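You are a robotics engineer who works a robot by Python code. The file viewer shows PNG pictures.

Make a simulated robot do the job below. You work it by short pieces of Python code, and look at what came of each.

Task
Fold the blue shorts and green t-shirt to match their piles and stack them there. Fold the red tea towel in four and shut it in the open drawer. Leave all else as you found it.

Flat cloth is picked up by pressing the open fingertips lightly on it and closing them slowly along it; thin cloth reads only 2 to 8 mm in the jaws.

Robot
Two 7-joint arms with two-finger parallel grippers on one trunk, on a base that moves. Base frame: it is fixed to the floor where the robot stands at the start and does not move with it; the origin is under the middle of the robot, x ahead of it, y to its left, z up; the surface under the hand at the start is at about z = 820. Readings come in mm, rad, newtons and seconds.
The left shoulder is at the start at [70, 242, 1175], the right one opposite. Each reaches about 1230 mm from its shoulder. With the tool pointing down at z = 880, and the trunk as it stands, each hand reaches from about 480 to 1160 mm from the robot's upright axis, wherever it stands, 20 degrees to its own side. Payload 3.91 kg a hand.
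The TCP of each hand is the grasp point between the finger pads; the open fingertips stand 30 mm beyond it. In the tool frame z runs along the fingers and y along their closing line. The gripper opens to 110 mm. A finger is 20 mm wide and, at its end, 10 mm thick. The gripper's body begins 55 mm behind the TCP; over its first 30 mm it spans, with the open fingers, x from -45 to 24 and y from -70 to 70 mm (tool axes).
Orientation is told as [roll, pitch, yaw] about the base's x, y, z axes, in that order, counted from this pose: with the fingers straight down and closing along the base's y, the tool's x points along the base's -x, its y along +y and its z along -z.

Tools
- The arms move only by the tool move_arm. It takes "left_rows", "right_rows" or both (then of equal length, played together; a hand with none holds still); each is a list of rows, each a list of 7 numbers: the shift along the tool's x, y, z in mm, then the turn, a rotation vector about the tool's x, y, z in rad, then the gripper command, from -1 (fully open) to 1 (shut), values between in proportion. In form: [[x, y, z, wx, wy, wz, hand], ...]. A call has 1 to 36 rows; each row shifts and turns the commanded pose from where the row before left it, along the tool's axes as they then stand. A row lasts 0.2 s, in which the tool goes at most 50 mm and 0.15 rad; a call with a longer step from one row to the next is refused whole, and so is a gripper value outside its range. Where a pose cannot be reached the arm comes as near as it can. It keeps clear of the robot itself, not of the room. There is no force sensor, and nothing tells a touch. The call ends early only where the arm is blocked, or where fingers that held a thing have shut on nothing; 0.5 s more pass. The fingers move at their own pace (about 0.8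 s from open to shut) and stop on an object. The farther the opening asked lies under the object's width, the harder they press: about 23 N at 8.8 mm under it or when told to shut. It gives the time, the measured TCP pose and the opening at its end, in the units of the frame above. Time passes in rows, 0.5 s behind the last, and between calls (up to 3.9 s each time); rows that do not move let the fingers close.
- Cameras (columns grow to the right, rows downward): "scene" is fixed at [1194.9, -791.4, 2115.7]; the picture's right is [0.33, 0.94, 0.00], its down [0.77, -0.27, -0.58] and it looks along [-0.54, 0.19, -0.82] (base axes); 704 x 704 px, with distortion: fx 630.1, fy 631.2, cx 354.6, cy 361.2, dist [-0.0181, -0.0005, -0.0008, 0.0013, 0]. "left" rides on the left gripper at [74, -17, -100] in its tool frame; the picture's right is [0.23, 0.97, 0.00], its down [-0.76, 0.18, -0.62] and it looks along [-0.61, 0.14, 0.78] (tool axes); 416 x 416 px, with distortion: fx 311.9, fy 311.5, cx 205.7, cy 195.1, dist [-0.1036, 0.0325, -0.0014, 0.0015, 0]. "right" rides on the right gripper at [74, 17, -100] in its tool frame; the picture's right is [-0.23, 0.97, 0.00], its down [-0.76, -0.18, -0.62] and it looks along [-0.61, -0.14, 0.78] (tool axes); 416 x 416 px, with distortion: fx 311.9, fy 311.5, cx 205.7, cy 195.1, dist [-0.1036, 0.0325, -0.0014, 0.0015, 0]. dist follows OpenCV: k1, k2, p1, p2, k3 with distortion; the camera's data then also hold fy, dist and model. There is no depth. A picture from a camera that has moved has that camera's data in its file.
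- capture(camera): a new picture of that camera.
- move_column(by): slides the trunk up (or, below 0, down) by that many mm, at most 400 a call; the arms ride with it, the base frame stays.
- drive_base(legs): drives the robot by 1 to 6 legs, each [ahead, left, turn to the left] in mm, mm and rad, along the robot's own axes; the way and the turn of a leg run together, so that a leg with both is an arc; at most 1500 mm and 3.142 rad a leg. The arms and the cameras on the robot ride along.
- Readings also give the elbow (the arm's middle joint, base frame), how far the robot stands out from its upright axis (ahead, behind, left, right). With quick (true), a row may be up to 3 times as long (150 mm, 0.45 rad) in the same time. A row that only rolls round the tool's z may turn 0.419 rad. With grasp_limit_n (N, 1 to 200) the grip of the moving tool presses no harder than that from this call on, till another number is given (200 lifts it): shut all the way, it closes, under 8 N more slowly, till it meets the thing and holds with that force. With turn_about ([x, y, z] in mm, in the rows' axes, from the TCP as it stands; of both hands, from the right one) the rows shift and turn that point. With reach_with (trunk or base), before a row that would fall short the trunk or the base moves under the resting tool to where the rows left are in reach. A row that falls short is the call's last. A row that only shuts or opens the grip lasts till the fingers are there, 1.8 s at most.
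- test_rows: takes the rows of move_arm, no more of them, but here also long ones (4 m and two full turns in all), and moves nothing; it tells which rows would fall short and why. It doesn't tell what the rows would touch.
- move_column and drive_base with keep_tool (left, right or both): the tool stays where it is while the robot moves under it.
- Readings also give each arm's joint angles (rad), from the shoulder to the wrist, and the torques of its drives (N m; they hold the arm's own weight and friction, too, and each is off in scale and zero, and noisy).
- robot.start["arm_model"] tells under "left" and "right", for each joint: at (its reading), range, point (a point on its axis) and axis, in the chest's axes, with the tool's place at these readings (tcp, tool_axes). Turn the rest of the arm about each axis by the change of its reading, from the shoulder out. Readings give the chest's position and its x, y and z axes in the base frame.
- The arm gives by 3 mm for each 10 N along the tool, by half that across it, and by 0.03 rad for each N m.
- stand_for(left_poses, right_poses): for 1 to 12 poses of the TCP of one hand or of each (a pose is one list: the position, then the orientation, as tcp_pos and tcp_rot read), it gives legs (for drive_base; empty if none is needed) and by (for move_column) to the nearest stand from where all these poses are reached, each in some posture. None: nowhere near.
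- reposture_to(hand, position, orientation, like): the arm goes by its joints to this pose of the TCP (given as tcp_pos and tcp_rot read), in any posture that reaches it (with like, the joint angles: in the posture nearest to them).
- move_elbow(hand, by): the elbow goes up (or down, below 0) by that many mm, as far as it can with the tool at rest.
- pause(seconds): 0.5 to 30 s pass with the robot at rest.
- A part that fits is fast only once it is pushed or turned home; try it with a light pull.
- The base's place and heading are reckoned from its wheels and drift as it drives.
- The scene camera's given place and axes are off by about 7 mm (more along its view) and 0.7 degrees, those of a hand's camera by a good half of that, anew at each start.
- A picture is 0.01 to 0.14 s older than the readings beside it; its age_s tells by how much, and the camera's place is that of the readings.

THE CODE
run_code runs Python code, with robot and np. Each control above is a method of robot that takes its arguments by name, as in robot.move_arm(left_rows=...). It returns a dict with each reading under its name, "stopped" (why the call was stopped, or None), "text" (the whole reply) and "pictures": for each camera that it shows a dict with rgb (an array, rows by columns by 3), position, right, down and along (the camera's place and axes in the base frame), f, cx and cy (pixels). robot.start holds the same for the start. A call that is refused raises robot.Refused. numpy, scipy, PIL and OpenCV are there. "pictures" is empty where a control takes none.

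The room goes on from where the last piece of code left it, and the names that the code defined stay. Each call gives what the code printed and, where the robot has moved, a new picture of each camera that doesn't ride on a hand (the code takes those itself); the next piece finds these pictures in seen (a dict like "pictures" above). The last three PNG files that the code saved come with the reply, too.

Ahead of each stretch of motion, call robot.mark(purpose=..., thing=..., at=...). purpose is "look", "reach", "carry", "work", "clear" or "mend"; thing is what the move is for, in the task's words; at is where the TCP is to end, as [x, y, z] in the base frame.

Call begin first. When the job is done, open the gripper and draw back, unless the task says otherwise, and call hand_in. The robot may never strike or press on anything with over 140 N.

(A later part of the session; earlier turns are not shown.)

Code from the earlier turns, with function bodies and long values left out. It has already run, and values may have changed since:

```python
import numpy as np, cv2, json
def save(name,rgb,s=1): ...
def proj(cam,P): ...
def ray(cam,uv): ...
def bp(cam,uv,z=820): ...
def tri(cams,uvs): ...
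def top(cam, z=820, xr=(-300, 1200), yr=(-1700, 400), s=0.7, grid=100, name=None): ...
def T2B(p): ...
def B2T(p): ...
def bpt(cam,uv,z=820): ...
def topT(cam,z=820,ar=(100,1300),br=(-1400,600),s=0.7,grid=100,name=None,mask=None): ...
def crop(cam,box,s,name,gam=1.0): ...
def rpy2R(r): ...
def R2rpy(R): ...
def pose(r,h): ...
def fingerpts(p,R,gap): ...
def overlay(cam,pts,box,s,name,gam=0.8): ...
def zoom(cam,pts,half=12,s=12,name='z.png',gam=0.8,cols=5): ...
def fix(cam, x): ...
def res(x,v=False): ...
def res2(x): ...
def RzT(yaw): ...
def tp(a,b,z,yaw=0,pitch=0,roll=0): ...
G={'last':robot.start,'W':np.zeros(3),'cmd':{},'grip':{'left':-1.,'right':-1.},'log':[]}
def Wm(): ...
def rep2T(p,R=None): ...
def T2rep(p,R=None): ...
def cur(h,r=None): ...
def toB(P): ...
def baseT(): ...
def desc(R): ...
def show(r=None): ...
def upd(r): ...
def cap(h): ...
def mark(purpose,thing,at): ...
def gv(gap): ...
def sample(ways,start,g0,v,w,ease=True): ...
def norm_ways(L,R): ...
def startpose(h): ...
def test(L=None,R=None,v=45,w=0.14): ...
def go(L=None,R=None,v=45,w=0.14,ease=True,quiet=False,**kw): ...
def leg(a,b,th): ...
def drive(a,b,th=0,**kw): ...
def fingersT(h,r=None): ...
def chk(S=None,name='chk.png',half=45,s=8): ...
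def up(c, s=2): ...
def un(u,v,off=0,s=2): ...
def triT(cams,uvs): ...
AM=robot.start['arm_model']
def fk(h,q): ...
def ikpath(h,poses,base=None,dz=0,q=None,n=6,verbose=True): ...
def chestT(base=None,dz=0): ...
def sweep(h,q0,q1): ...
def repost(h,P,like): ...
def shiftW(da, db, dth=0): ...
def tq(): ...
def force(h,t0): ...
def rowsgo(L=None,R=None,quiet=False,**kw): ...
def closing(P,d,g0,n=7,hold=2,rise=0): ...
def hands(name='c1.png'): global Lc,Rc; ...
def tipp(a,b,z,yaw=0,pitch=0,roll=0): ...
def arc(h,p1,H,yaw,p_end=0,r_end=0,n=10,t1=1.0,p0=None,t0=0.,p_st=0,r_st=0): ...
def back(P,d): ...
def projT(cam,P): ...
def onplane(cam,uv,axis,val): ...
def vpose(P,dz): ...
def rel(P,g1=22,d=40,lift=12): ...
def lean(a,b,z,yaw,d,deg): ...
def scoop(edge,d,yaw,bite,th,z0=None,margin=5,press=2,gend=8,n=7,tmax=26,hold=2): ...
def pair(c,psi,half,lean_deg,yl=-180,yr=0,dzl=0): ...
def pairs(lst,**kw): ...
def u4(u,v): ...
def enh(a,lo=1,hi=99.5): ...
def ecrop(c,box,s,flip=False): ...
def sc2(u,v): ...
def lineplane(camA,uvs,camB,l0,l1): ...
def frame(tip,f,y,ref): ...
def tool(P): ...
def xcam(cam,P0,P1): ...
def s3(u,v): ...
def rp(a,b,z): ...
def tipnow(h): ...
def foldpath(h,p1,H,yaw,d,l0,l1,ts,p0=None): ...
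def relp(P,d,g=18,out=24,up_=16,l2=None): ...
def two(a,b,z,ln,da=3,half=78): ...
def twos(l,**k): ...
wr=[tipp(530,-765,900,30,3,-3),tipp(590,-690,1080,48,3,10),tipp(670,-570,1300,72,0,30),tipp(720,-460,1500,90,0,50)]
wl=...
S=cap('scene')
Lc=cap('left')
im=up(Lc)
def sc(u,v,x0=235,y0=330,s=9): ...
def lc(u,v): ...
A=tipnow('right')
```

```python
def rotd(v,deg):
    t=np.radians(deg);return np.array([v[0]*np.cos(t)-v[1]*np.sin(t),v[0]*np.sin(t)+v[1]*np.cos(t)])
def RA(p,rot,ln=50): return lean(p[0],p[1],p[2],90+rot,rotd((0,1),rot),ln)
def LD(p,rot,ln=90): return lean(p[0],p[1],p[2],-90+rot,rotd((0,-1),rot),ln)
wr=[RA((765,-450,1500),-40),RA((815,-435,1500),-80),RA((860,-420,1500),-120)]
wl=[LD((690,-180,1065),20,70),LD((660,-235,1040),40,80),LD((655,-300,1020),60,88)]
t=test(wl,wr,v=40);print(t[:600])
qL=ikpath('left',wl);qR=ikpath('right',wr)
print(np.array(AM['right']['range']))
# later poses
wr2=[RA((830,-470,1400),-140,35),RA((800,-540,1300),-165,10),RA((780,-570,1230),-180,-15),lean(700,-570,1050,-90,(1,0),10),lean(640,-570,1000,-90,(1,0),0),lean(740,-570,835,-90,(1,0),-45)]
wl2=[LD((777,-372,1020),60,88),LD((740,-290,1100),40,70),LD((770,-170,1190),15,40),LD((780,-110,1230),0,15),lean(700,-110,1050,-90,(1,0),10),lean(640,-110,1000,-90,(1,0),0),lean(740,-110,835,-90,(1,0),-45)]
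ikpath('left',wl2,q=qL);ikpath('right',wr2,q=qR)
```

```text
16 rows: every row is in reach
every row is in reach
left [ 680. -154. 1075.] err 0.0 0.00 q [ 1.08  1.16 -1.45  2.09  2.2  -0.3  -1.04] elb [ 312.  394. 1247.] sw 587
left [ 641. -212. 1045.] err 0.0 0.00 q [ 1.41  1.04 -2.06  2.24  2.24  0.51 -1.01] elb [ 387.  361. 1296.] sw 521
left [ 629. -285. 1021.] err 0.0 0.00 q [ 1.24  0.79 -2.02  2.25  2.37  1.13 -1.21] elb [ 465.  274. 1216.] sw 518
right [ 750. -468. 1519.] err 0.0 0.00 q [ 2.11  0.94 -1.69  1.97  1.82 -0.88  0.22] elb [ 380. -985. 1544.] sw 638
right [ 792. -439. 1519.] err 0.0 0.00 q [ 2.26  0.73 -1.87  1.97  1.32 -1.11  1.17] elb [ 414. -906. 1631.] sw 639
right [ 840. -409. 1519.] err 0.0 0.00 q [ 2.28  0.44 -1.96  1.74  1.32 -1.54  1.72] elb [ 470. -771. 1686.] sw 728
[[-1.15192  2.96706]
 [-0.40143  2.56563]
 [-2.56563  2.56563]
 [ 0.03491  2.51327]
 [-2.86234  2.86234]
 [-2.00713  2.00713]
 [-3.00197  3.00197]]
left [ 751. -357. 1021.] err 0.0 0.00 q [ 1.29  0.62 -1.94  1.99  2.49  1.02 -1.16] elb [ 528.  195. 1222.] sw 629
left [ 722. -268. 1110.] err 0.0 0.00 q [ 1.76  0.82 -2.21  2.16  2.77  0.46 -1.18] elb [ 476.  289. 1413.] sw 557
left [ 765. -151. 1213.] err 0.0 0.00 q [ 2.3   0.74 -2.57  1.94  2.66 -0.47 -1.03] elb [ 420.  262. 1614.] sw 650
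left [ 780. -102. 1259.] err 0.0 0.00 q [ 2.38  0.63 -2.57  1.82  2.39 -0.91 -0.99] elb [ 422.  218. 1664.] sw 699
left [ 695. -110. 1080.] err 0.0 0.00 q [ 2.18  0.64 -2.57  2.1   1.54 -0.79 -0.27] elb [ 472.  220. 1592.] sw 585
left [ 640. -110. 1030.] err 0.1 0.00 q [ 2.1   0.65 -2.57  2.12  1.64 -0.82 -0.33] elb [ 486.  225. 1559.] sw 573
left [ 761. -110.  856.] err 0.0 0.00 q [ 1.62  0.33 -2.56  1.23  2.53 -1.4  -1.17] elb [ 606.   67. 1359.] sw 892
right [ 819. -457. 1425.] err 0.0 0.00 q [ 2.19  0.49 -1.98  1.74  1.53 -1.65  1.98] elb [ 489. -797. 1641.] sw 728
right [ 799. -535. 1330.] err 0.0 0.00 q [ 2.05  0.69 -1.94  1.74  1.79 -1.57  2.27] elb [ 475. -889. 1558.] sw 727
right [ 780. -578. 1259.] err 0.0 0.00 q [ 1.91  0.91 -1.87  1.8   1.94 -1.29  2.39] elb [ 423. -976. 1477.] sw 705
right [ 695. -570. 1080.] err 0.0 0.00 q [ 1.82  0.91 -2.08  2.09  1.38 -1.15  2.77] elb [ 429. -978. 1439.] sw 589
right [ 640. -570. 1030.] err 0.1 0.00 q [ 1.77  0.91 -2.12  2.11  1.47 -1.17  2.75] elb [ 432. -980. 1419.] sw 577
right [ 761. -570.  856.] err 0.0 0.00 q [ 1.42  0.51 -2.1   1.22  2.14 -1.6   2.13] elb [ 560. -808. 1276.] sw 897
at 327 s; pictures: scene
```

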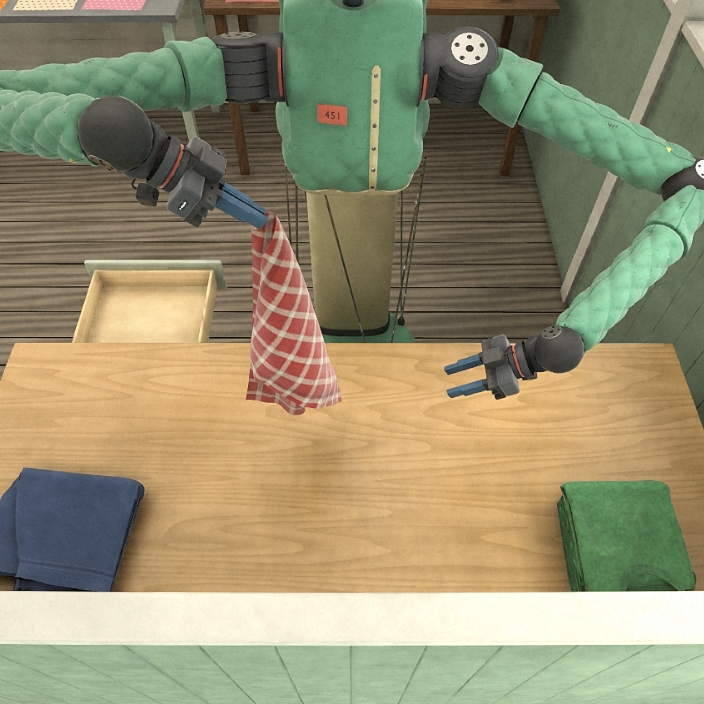

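```python
wr=[RA((765,-455,1505),-43),RA((810,-445,1510),-87),RA((850,-435,1510),-130)]
wl=[LD((695,-175,1068),17,70),LD((675,-215,1048),34,80),LD((680,-255,1030),50,88)]
t=test(wl,wr,v=40,);print(t[:600])
ikpath('left',wl);ikpath('right',wr)
if 'short' not in t:
    mark('reach','red tea towel',wl[-1][0])
    go(wl,wr,v=40,w=0.11)
    upd(robot.pause(seconds=2.5))
    S=cap('scene');hands('hands.png');crop(S,(220,260,460,500),4,'crop.png')
```

```text
18 rows: every row is in reach
every row is in reach
left [ 687. -148. 1078.] err 0.0 0.00 q [ 1.05  1.15 -1.4   2.06  2.28 -0.38 -1.14] elb [ 312.  393. 1241.] sw 601
left [ 658. -191. 1053.] err 0.0 0.00 q [ 1.04  1.12 -1.58  2.18  2.21  0.17 -1.09] elb [ 320.  385. 1226.] sw 547
left [ 657. -236. 1031.] err 0.0 0.00 q [ 0.98  0.99 -1.64  2.2   2.26  0.64 -1.22] elb [ 360.  343. 1175.] sw 537
right [ 749. -472. 1524.] err 0.0 0.00 q [ 2.13  0.94 -1.7   1.98  1.78 -0.89  0.29] elb [ 376. -986. 1550.] sw 634
right [ 787. -446. 1529.] err 0.0 0.00 q [ 2.29  0.71 -1.88  1.97  1.31 -1.2   1.28] elb [ 411. -898. 1644.] sw 639
right [ 832. -420. 1529.] err 0.0 0.00 q [ 2.3   0.41 -1.98  1.71  1.38 -1.66  1.82] elb [ 469. -757. 1696.] sw 741
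t 332.3 stopped None base [ 9.50500e+00 -3.30368e+02 -7.00000e-03] chest z 1364.1
left [ 658.3 -234.9 1029.4] yaw -87.8 pitch 49.9 roll -86.9 gap 43.5 elbow [ 334.  342. 1156.] q [ 0.86  1.   -1.51  2.22  2.28  0.6  -1.29]
right [ 831.8 -421.4 1528.9] yaw -52.3 pitch 36.0 roll -37.1 gap 2.0 elbow [ 462. -767. 1695.] q [ 2.31  0.42 -1.96  1.72  1.37 -1.68  1.83]
 err left [ 1.2  0.8 -1.6]
 err right [-0.6 -1.2 -0.4]
at 337 s; pictures: scene, hands.png, crop.png
```

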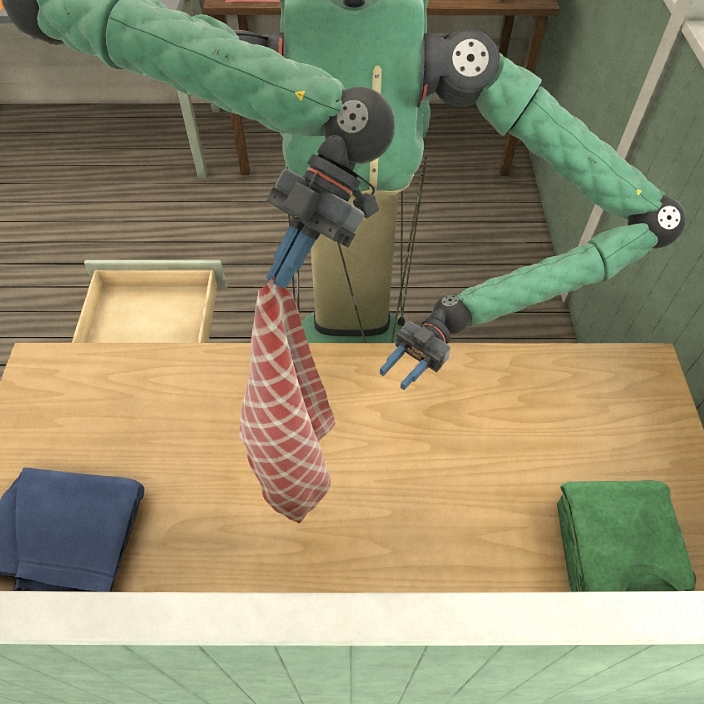

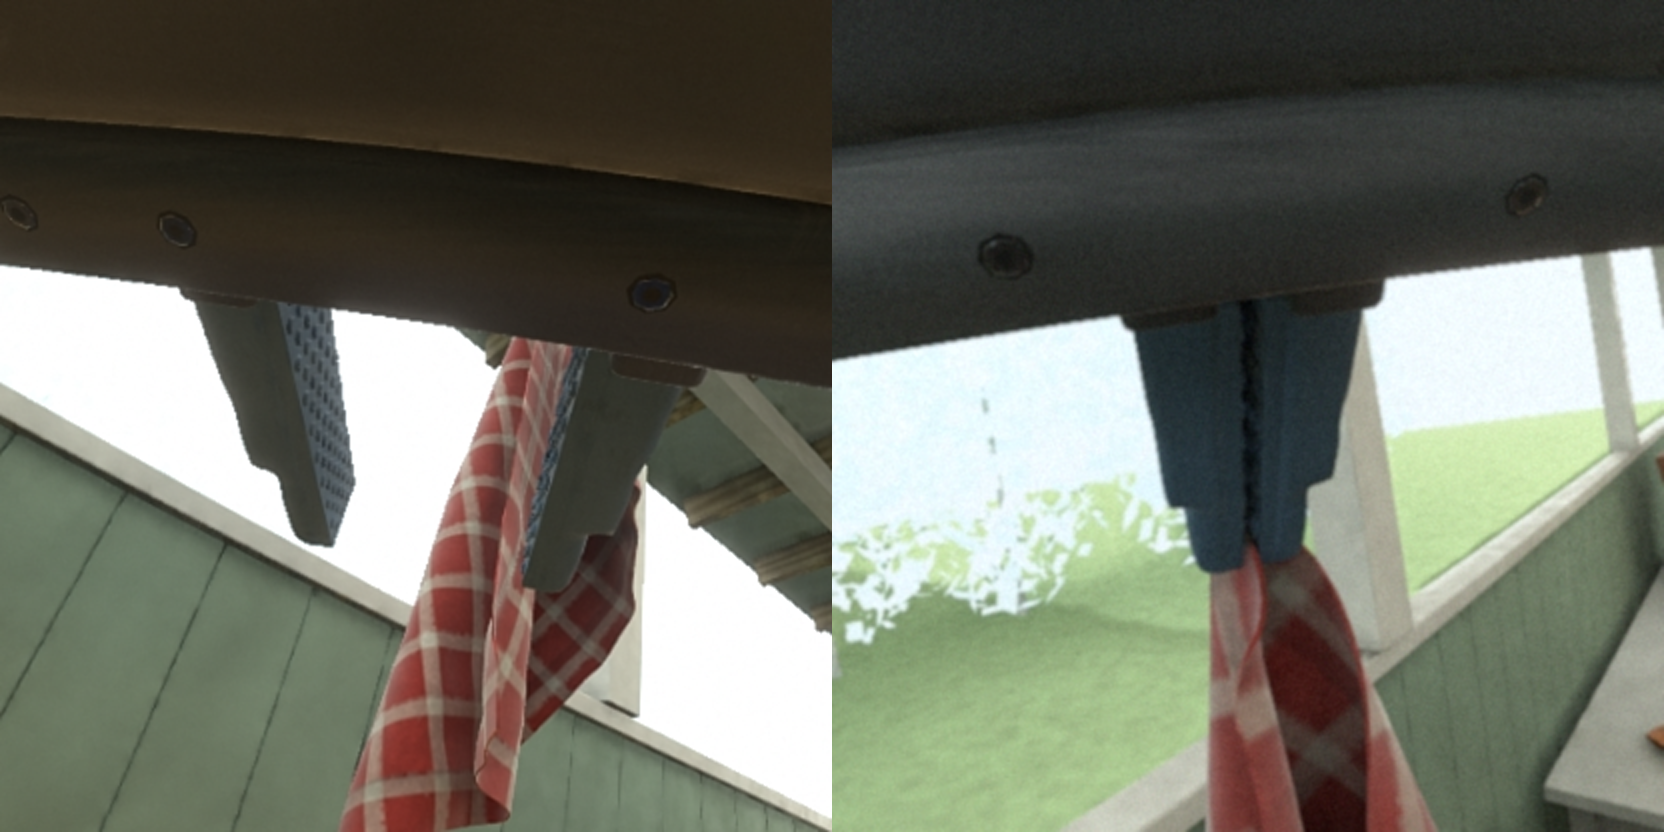

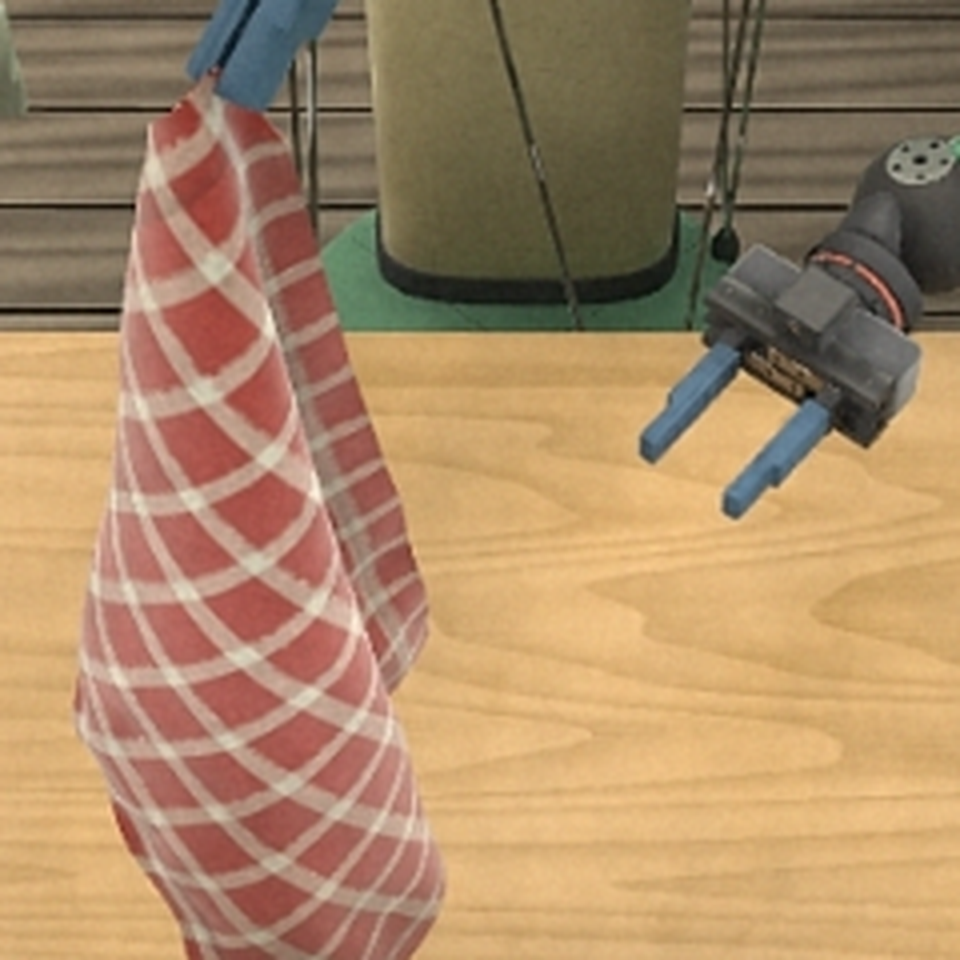

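```python
seqs=[]
for i in range(4):
    l=cap('left');s=cap('scene');seqs.append((l,s))
top=np.hstack([up(l)[432:832,330:690] for l,s in seqs])
bot=np.hstack([cv2.resize(np.ascontiguousarray(s['rgb'][370:470,270:360]),None,fx=4,fy=4,interpolation=cv2.INTER_CUBIC) for l,s in seqs])
save('e.png',np.vstack([top,bot]))
```

```text
at 338 s; pictures: e.png
```

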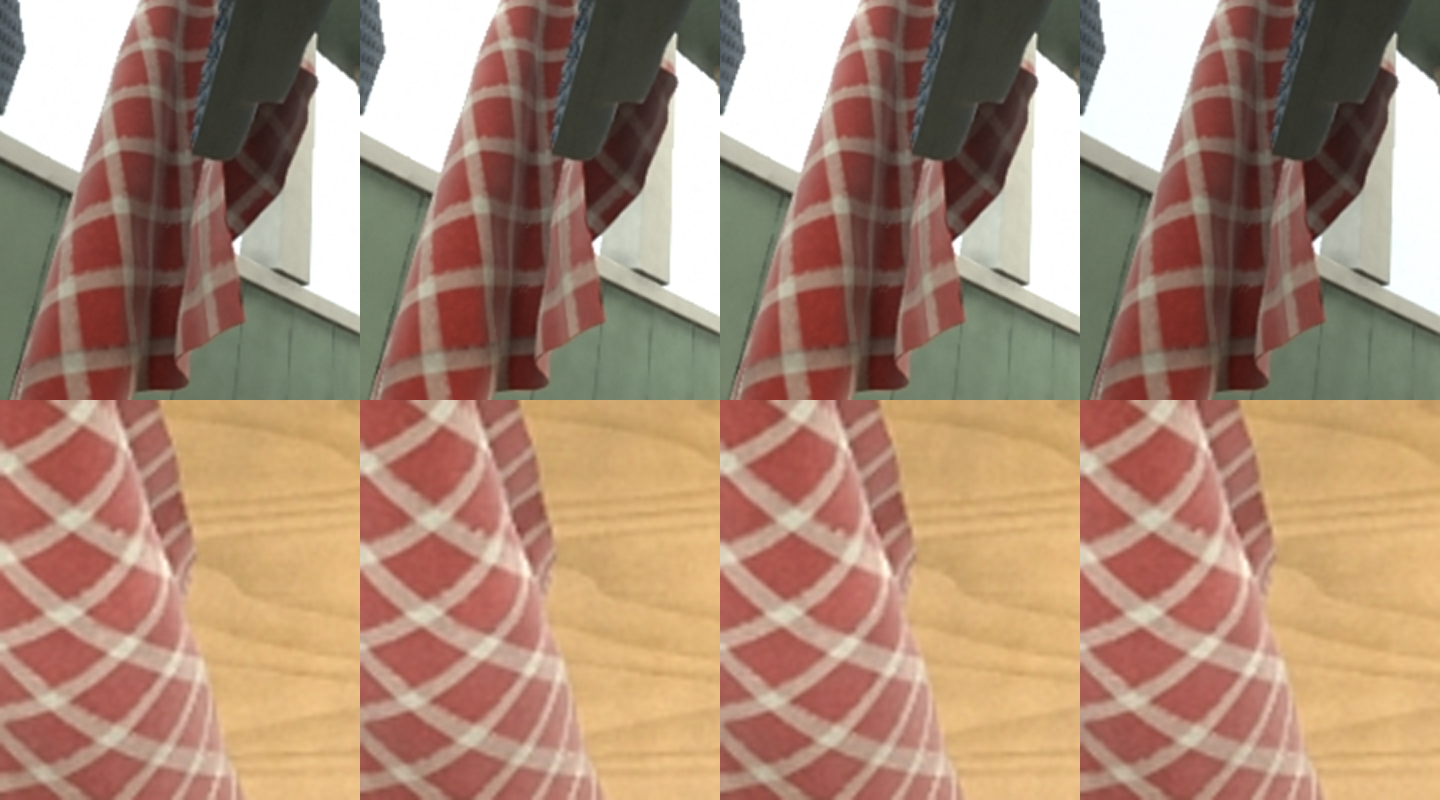

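```python
seqs=[]
for i in range(4):
    upd(robot.pause(seconds=[2.5,0.5,0.5,0.5][i]))
    l=cap('left');s=cap('scene');seqs.append((l,s));print(G['last']['clock'])
top=np.hstack([up(l)[432:832,330:690] for l,s in seqs])
bot=np.hstack([cv2.resize(np.ascontiguousarray(s['rgb'][370:470,270:360]),None,fx=4,fy=4,interpolation=cv2.INTER_CUBIC) for l,s in seqs])
save('e.png',np.vstack([top,bot]))
```

```text
340.9
342.6
344.4
346.3
at 346 s; pictures: scene, e.png
```

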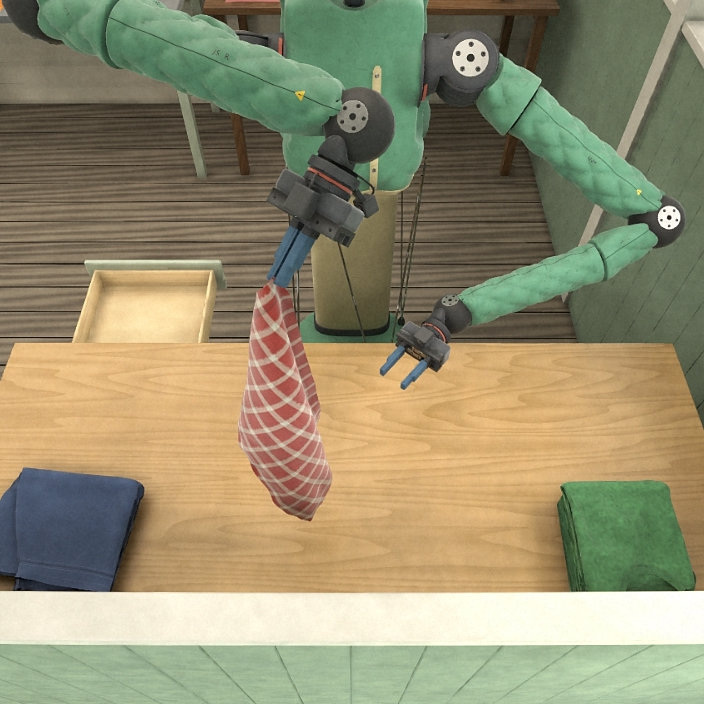

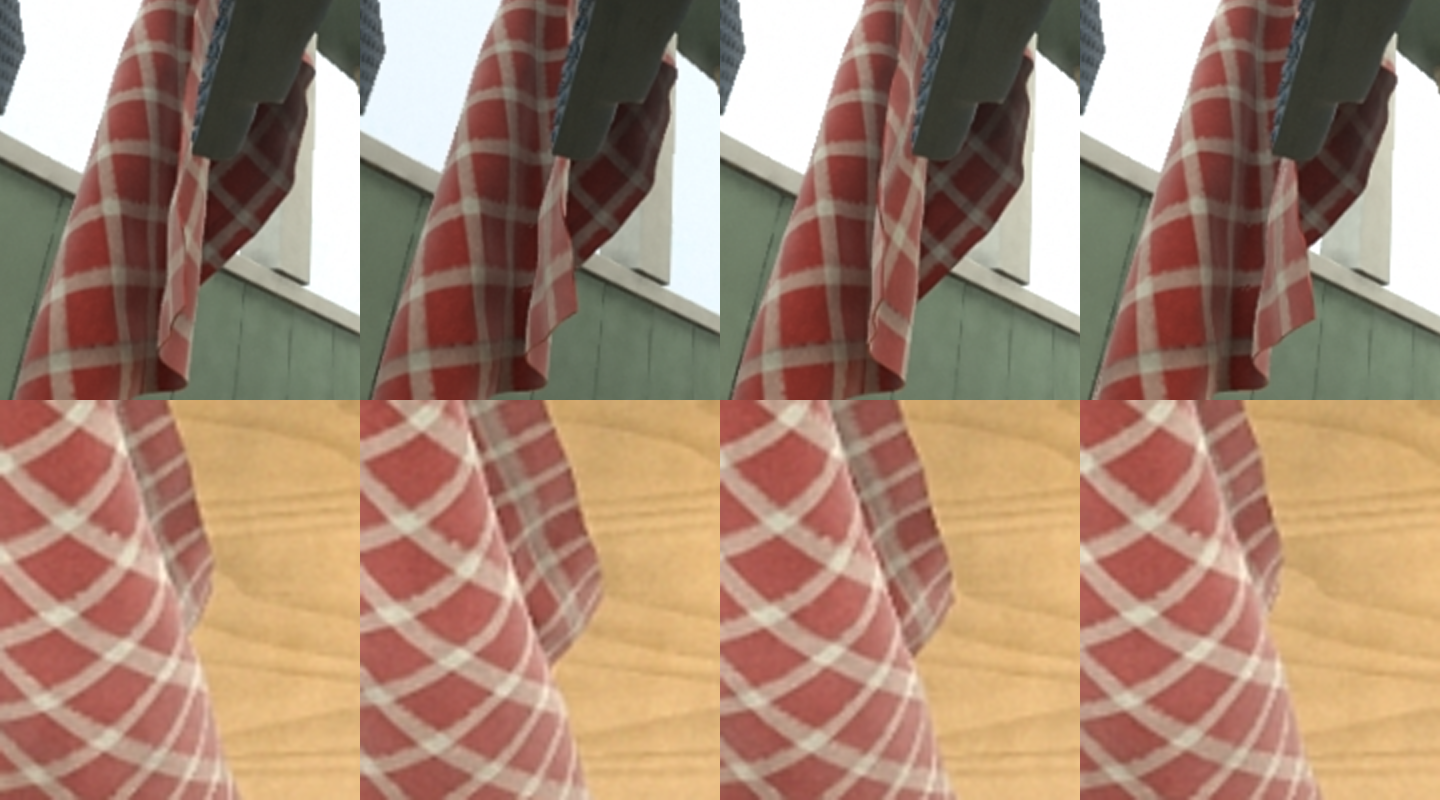

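```python
lp=[(178,318),(217,313),(162,298),(235,320)];sp=[(213,170),(245,195),(235,195),(203,160)]
for (l,s),a,b in zip(seqs,lp,sp):
    print(triT([s,l],[(270+(b[0]+.5)/4-.5,370+(b[1]+.5)/4-.5),un(330+a[0],432+a[1])]))
l,s=seqs[3];Lc=l;S=s
crop(S,(290,380,345,445),14,'crop.png')
save('l.png',cv2.resize(up(l)[532:832,430:650],None,fx=3,fy=3,interpolation=cv2.INTER_CUBIC))
print(B2T(l['position']))
```

```text
(array([ 764.5, -387.8, 1018.4]), array([13.4, 13.4]))
(array([ 759.6, -382.1, 1014. ]), array([4.3, 4.3]))
(array([ 775.5, -379.9, 1022.8]), array([7.4, 7.4]))
(array([ 751.8, -398.2, 1018.6]), array([5.6, 5.6]))
[ 569.38041022 -178.81716054  957.73793107]
at 346 s; pictures: crop.png, l.png
```

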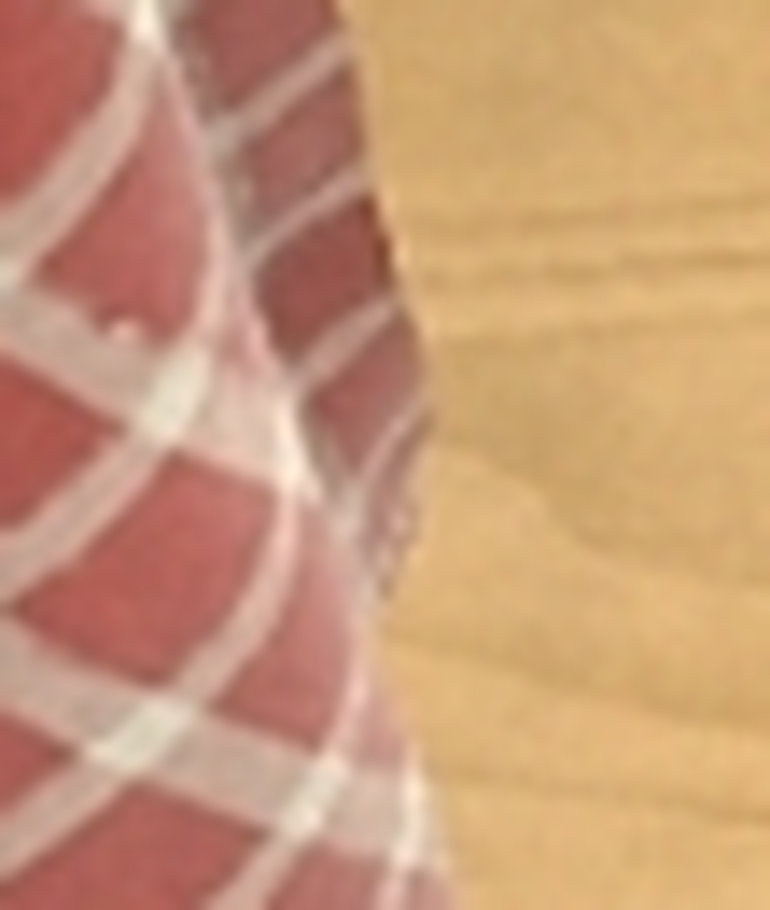

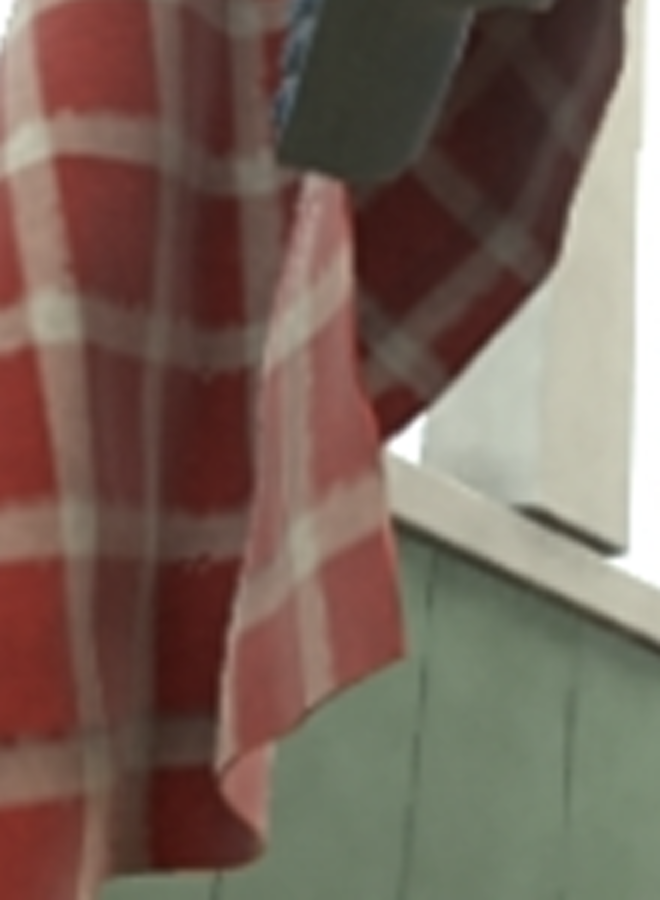

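```python
Dm=np.array([763,-387,1018.]);e=np.array([*rotd((0,-1),50),0])
P=Dm-20*e+[0,0,12]
wl=[(LD(P,50,96),gv(76))]
t=test(wl,None,v=30);print(t[:300])
mark('reach','red tea towel',wl[-1][0][0])
go(wl,None,v=30)
seqs=[]
l=cap('left');s=cap('scene');seqs.append((l,s))
save('l.png',up(l));crop(s,(280,360,380,460),9,'crop.png')
```

```text
6 rows: every row is in reach
every row is in reach
t 347.9 stopped None base [ 9.50500e+00 -3.30368e+02 -7.00000e-03] chest z 1364.2
left [ 725.5 -354.3 1025.4] yaw -97.2 pitch 49.4 roll -99.5 gap 75.5 elbow [ 412.  236. 1083.] q [ 0.85  0.72 -1.45  2.01  2.16  0.64 -1.25]
right [ 831.9 -421.6 1528.7] yaw -52.2 pitch 36.0 roll -37.1 gap 2.0 elbow [ 463. -766. 1696.] q [ 2.31  0.42 -1.96  1.73  1.37 -1.68  1.83]
 err left [ 0.7  0.7 -1.5]
at 349 s; pictures: scene, l.png, crop.png
```

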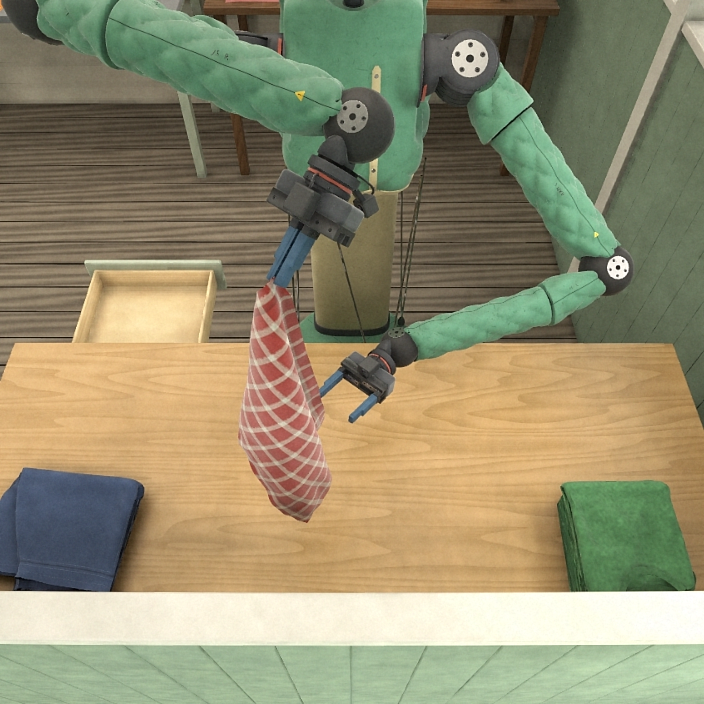

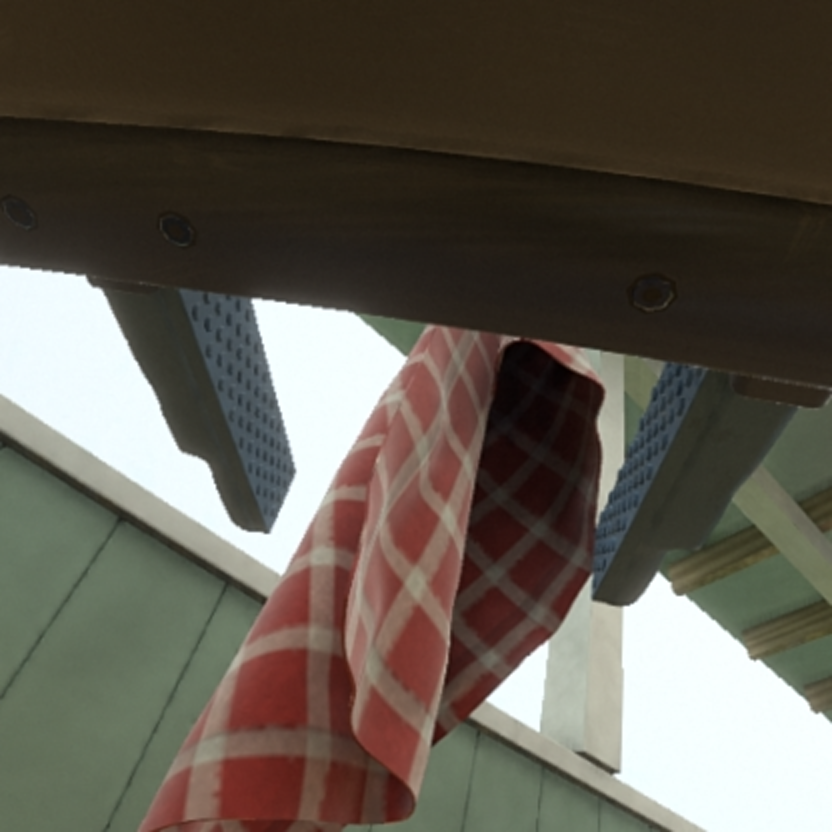

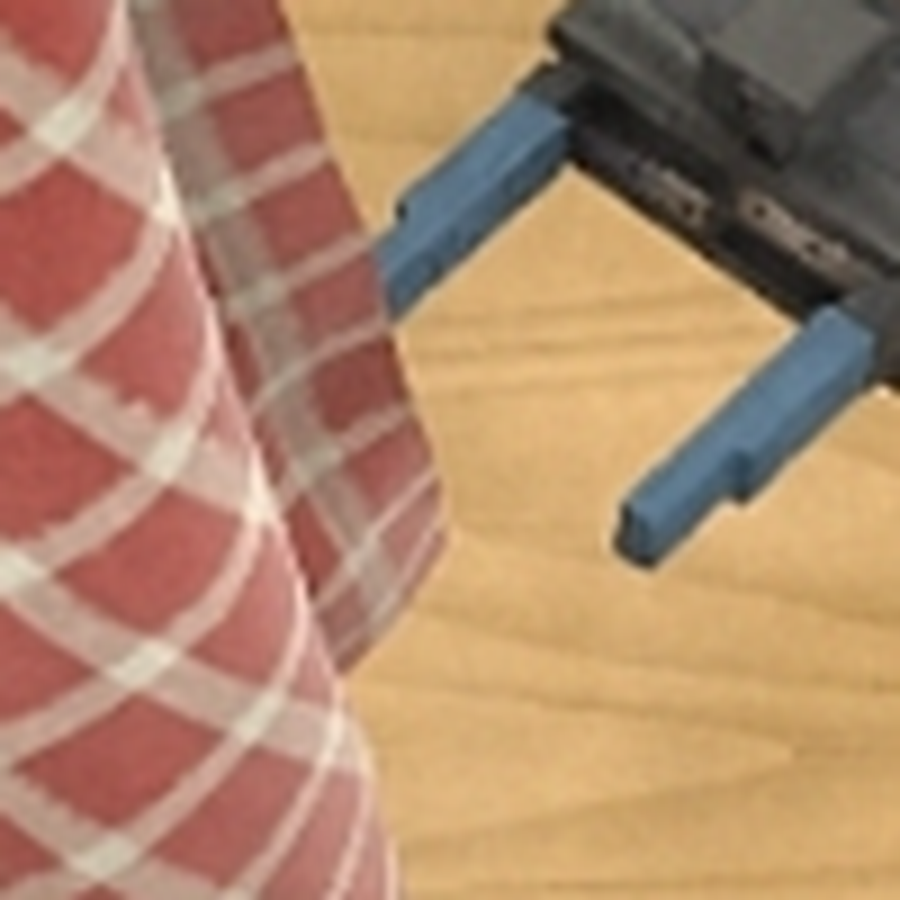

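```python
l=cap('left');s=cap('scene')
save('l.png',cv2.resize(up(l)[432:832,250:600],None,fx=2.5,fy=2.5,interpolation=cv2.INTER_CUBIC));crop(s,(280,360,380,460),9,'crop.png')
l0,s0=seqs[0]
print(triT([s0,l0],[sc(447,535,280,360),un(353,700)]))
print(tipnow('left'))
```

```text
(array([ 757.3, -378.8,  990.8]), array([6.8, 6.8]))
[ 747.67911114 -374.14424781 1030.        ]
at 349 s; pictures: l.png, crop.png
```

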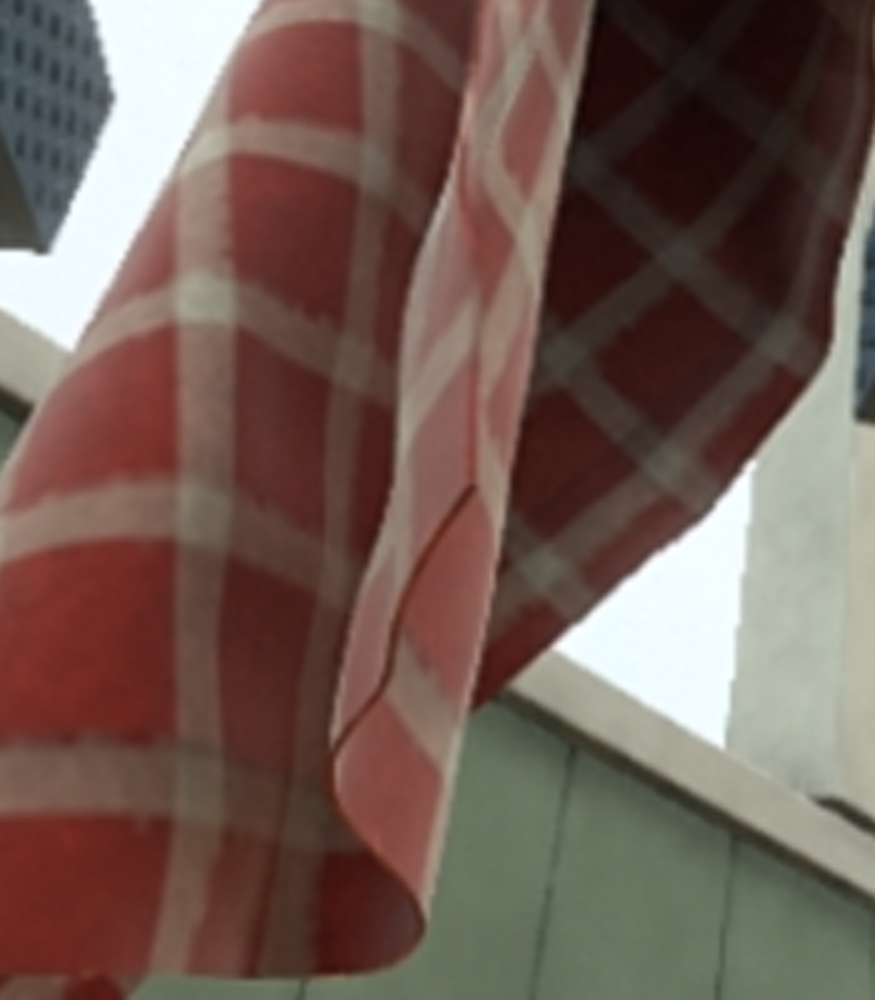

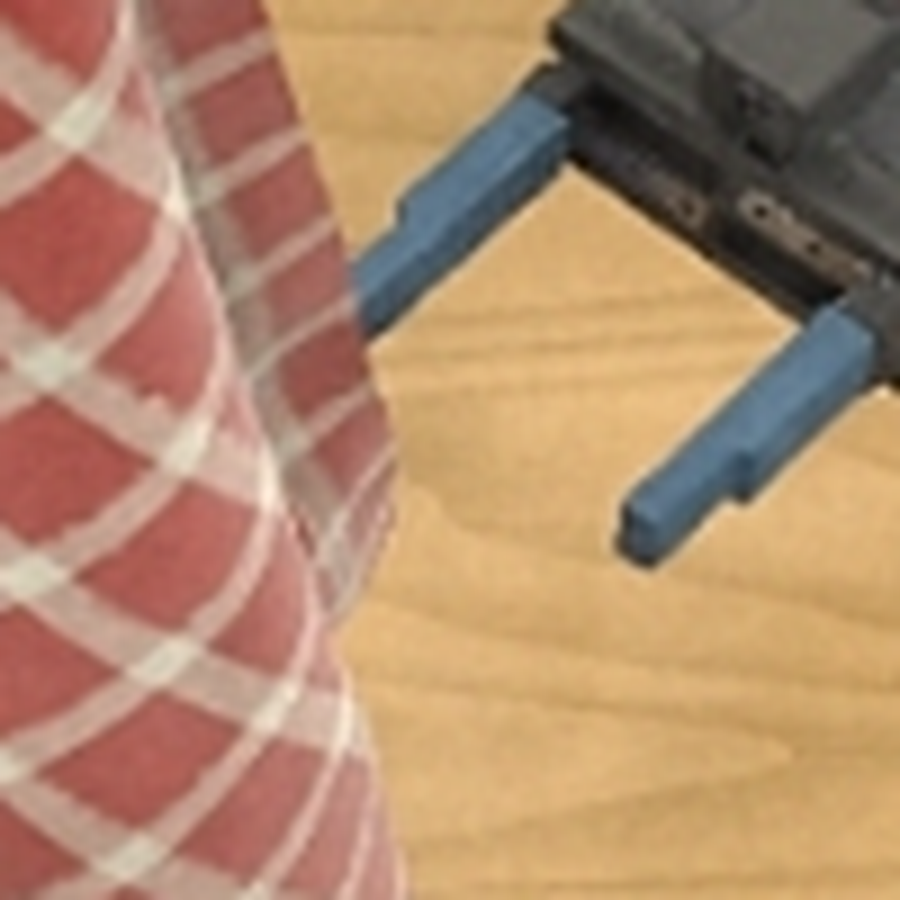

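```python
def lc2(u,v): return un(250+u/2.5,432+v/2.5)
for sp_ in [(398,460),(396,500),(398,440)]:
    print(triT([s,l],[sc(*sp_,280,360),lc2(474,485)]))
# with the earlier left view (same kind of rest picture)
print(triT([Lc,l],[un(330+235,432+320),lc2(474,485)]))
P,R_=cur('left')
for q in [(760,-390,1015)]:
    print(R_.T@(np.array(q)-P))
```

```text
(array([ 752.1, -391. , 1015. ]), array([5.8, 5.8]))
(array([ 760.2, -393.2, 1017.1]), array([2.2, 2.2]))
(array([ 748.2, -390.1, 1014.1]), array([7.7, 7.7]))
(array([ 752.2, -387.5, 1012.7]), array([2.8, 2.8]))
[15.65684814 -4.98051321 47.98457453]
at 349 s; pictures: none, as the robot has not moved
```

```python
PD=LD((785,-408,1035),50,96)
mark('reach','red tea towel',PD[0])
go([(PD,gv(60))],None,v=20,quiet=True)
rowsgo([(PD,gv(40)),(PD,gv(20)),(PD,1.0),(PD,1.0)],None)
l=cap('left');s=cap('scene')
save('l.png',up(l));crop(s,(280,360,380,460),9,'crop.png')
```

```text
t 352.3 stopped None base [ 9.50500e+00 -3.30368e+02 -7.00000e-03] chest z 1364.1
left [ 763.5 -387.6 1030.6] yaw -96.6 pitch 49.4 roll -98.8 gap 2.0 elbow [ 443.  201. 1083.] q [ 0.89  0.64 -1.45  1.93  2.22  0.62 -1.27]
right [ 832.  -421.9 1528.7] yaw -52.2 pitch 36.0 roll -37.1 gap 2.0 elbow [ 462. -767. 1696.] q [ 2.31  0.42 -1.96  1.73  1.37 -1.68  1.83]
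at 353 s; pictures: scene, l.png, crop.png
```

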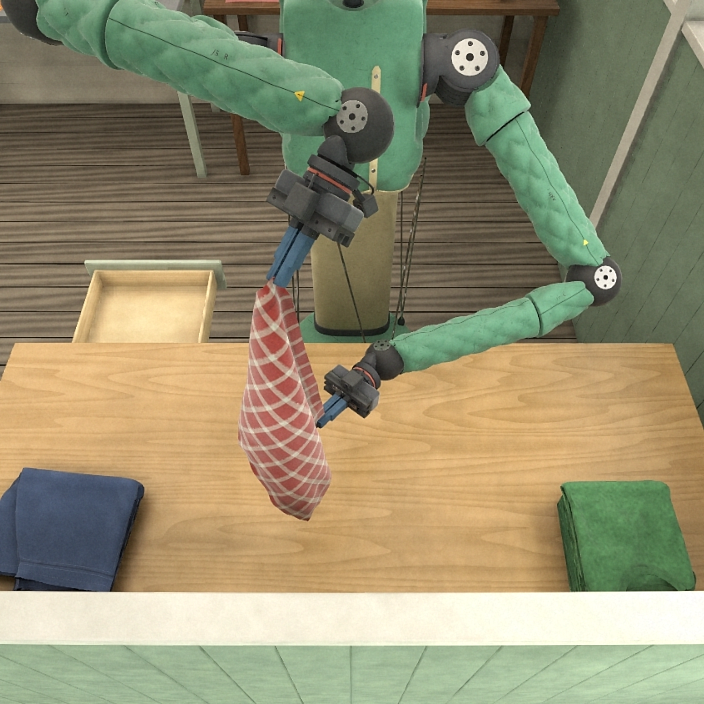

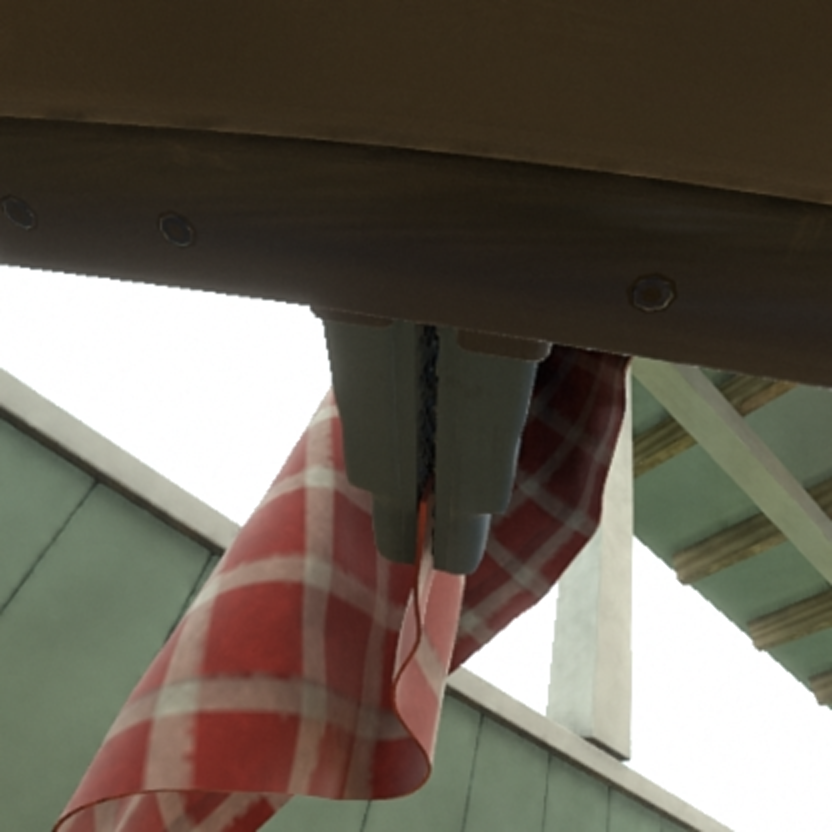

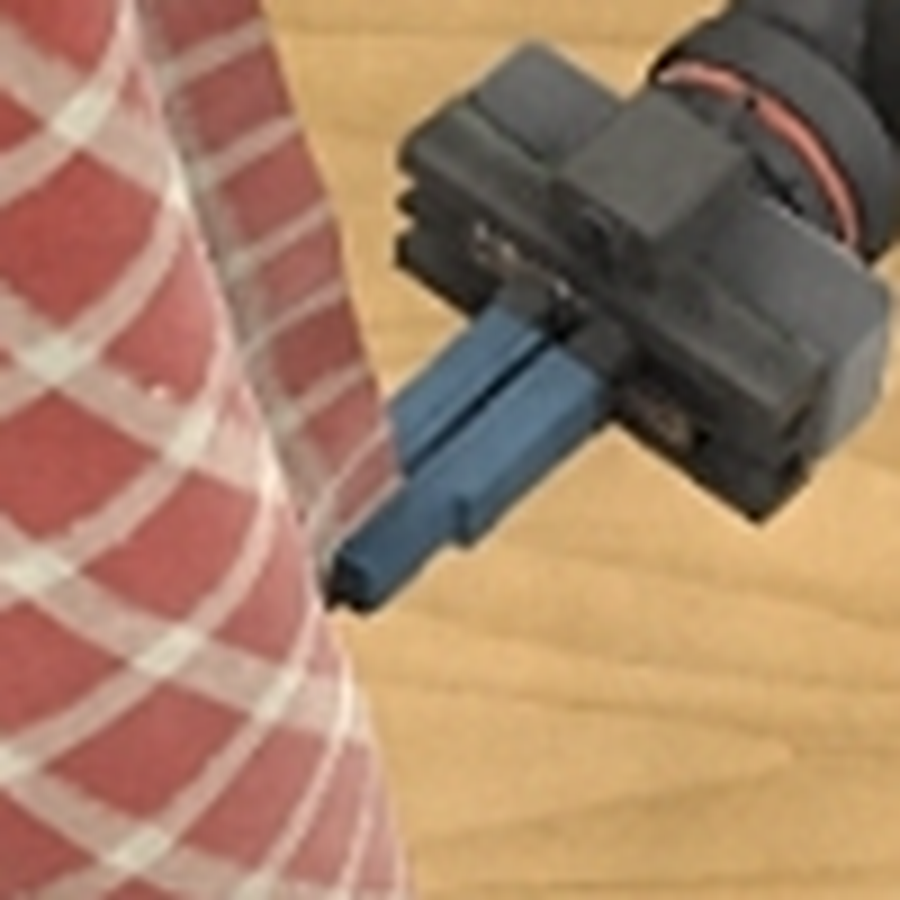

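```python
A=tipnow('right');D=tipnow('left');print(A,D,np.linalg.norm(A-D))
M0=(A+D)/2;M1=np.array([840,-335,1262.])
u0=(A-D)/np.linalg.norm(A-D);ph0=np.degrees(np.arccos(u0[2]));az0=np.degrees(np.arctan2(u0[0],-u0[1]));print(ph0,az0)
wl=[];wr=[]
for t in np.linspace(0,1,8)[1:]:
    ph=ph0+(90-ph0)*t;az=az0*(1-t)**1.6;h=rotd((0,-1),az)
    u=np.array([h[0]*np.sin(np.radians(ph)),h[1]*np.sin(np.radians(ph)),np.cos(np.radians(ph))])
    Ln=466-22*np.sin(np.pi*min(1,t*1.0))**0.7 if t<1 else 466
    M=M0+(M1-M0)*t+[0,0,25*np.sin(np.pi*t)]
    a=M+u*Ln/2;d=M-u*Ln/2
    wl.append(LD(d,50*(1-t)**1.3,96-(96-12)*t));wr.append(RA(a,-130-50*(1-(1-t)**1.3),50-78*t))
    print(d.round(),a.round())
t=test(wl,wr,v=35);print(t[:600])
ikpath('left',wl);ikpath('right',wr)
```

```text
[ 850. -435. 1510.] [ 785. -408. 1035.] 480.1864221320715
8.428655345048545 67.44275336529435
[ 759. -362. 1069.] [ 883. -456. 1495.]
[ 749. -306. 1099.] [ 899. -488. 1479.]
[ 757. -249. 1131.] [ 898. -520. 1454.]
[ 776. -198. 1164.] [ 885. -546. 1418.]
[ 801. -157. 1196.] [ 866. -563. 1373.]
[ 825. -125. 1229.] [ 848. -569. 1320.]
[ 840. -102. 1262.] [ 840. -568. 1262.]
14 rows: every row is in reach
every row is in reach
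left [ 739. -339. 1072.] err 0.0 0.00 q [ 1.14  0.79 -1.62  2.05  2.6   0.46 -1.41] elb [ 460.  269. 1190.] sw 605
left [ 734. -282. 1108.] err 0.0 0.00 q [ 1.59  0.87 -2.01  2.09  2.76  0.26 -1.31] elb [ 467.  303. 1354.] sw 587
left [ 746. -225. 1146.] err 0.0 0.00 q [ 1.96  0.84 -2.32  2.05  2.78 -0.04 -1.19] elb [ 451.  299. 1483.] sw 605
left [ 770. -177. 1184.] err 0.0 0.00 q [ 2.18  0.77 -2.49  1.95  2.76 -0.34 -1.15] elb [ 438.  276. 1566.] sw 646
left [ 798. -139. 1220.] err 0.0 0.00 q [ 2.27  0.71 -2.53  1.83  2.66 -0.62 -1.1 ] elb [ 436.  249. 1610.] sw 695
left [ 824. -113. 1256.] err 0.2 0.00 q [ 2.31  0.64 -2.53  1.72  2.55 -0.85 -1.07] elb [ 442.  219. 1639.] sw 737
left [ 840.  -96. 1291.] err 0.1 0.00 q [ 2.34  0.57 -2.54  1.65  2.42 -1.03 -1.05] elb [ 446.  188. 1665.] sw 762
right [ 870. -442. 1518.] err 0.1 0.00 q [ 2.23  0.41 -1.95  1.53  1.52 -1.7   1.82] elb [ 492. -753. 1669.] sw 801
right [ 891. -476. 1506.] err 0.0 0.00 q [ 2.18  0.43 -1.92  1.42  1.66 -1.73  1.85] elb [ 503. -766. 1646.] sw 838
right [ 894. -512. 1483.] err 0.0 0.00 q [ 2.13  0.5  -1.89  1.38  1.78 -1.74  1.92] elb [ 504. -798. 1618.] sw 851
right [ 884. -543. 1448.] err 0.1 0.00 q [ 2.07  0.59 -1.85  1.4   1.89 -1.69  2.03] elb [ 496. -844. 1583.] sw 842
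right [ 867. -566. 1403.] err 0.1 0.00 q [ 2.    0.7  -1.81  1.48  1.98 -1.59  2.14] elb [ 479. -893. 1542.] sw 819
right [ 849. -578. 1349.] err 0.2 0.00 q [ 1.92  0.81 -1.78  1.57  2.05 -1.44  2.22] elb [ 457. -938. 1498.] sw 790
right [ 840. -582. 1288.] err 0.2 0.00 q [ 1.82  0.89 -1.75  1.63  2.11 -1.26  2.22] elb [ 438. -969. 1450.] sw 770
at 353 s; pictures: scene
```

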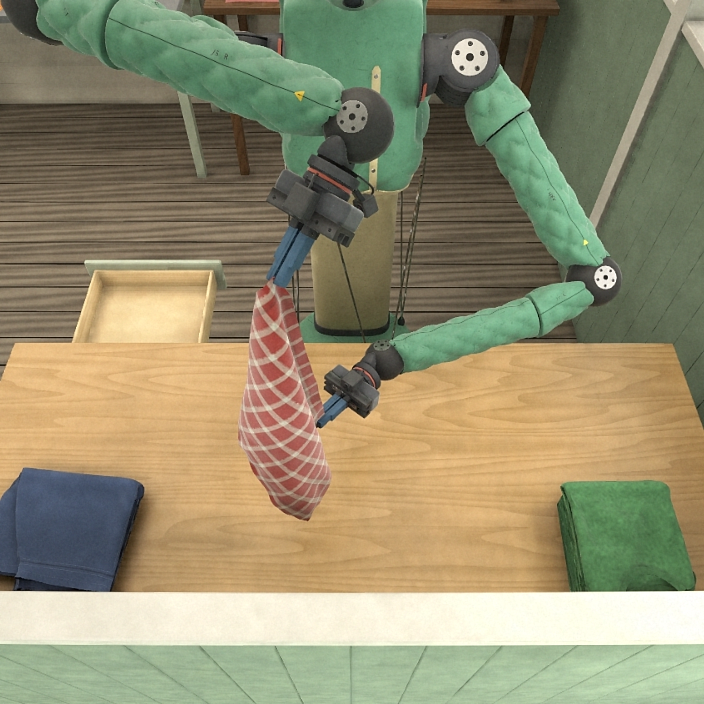

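```python
mark('work','red tea towel',wl[-1][0])
go(wl,wr,v=30,w=0.11)
upd(robot.pause(seconds=1.0))
S=cap('scene');crop(S,(160,300,560,560),3,'crop.png');hands('hands.png')
```

```text
t 357.5 stopped None base [ 9.50500e+00 -3.30368e+02 -7.00000e-03] chest z 1363.9
left [ 841.1  -96.7 1290.3] yaw -89.9 pitch 0.1 roll -12.0 gap 2.0 elbow [ 445.  258. 1568.] q [ 2.13  0.76 -2.15  1.67  2.11 -1.23 -0.85]
right [ 840.2 -583.8 1287.2] yaw -90.1 pitch 0.2 roll 28.1 gap 2.0 elbow [ 429. -979. 1452.] q [ 1.83  0.9  -1.75  1.66  2.1  -1.25  2.24]
 err left [ 1.1 -0.9 -1. ]
 err right [ 0.2 -1.7 -1.3]
at 359 s; pictures: scene, crop.png, hands.png
```

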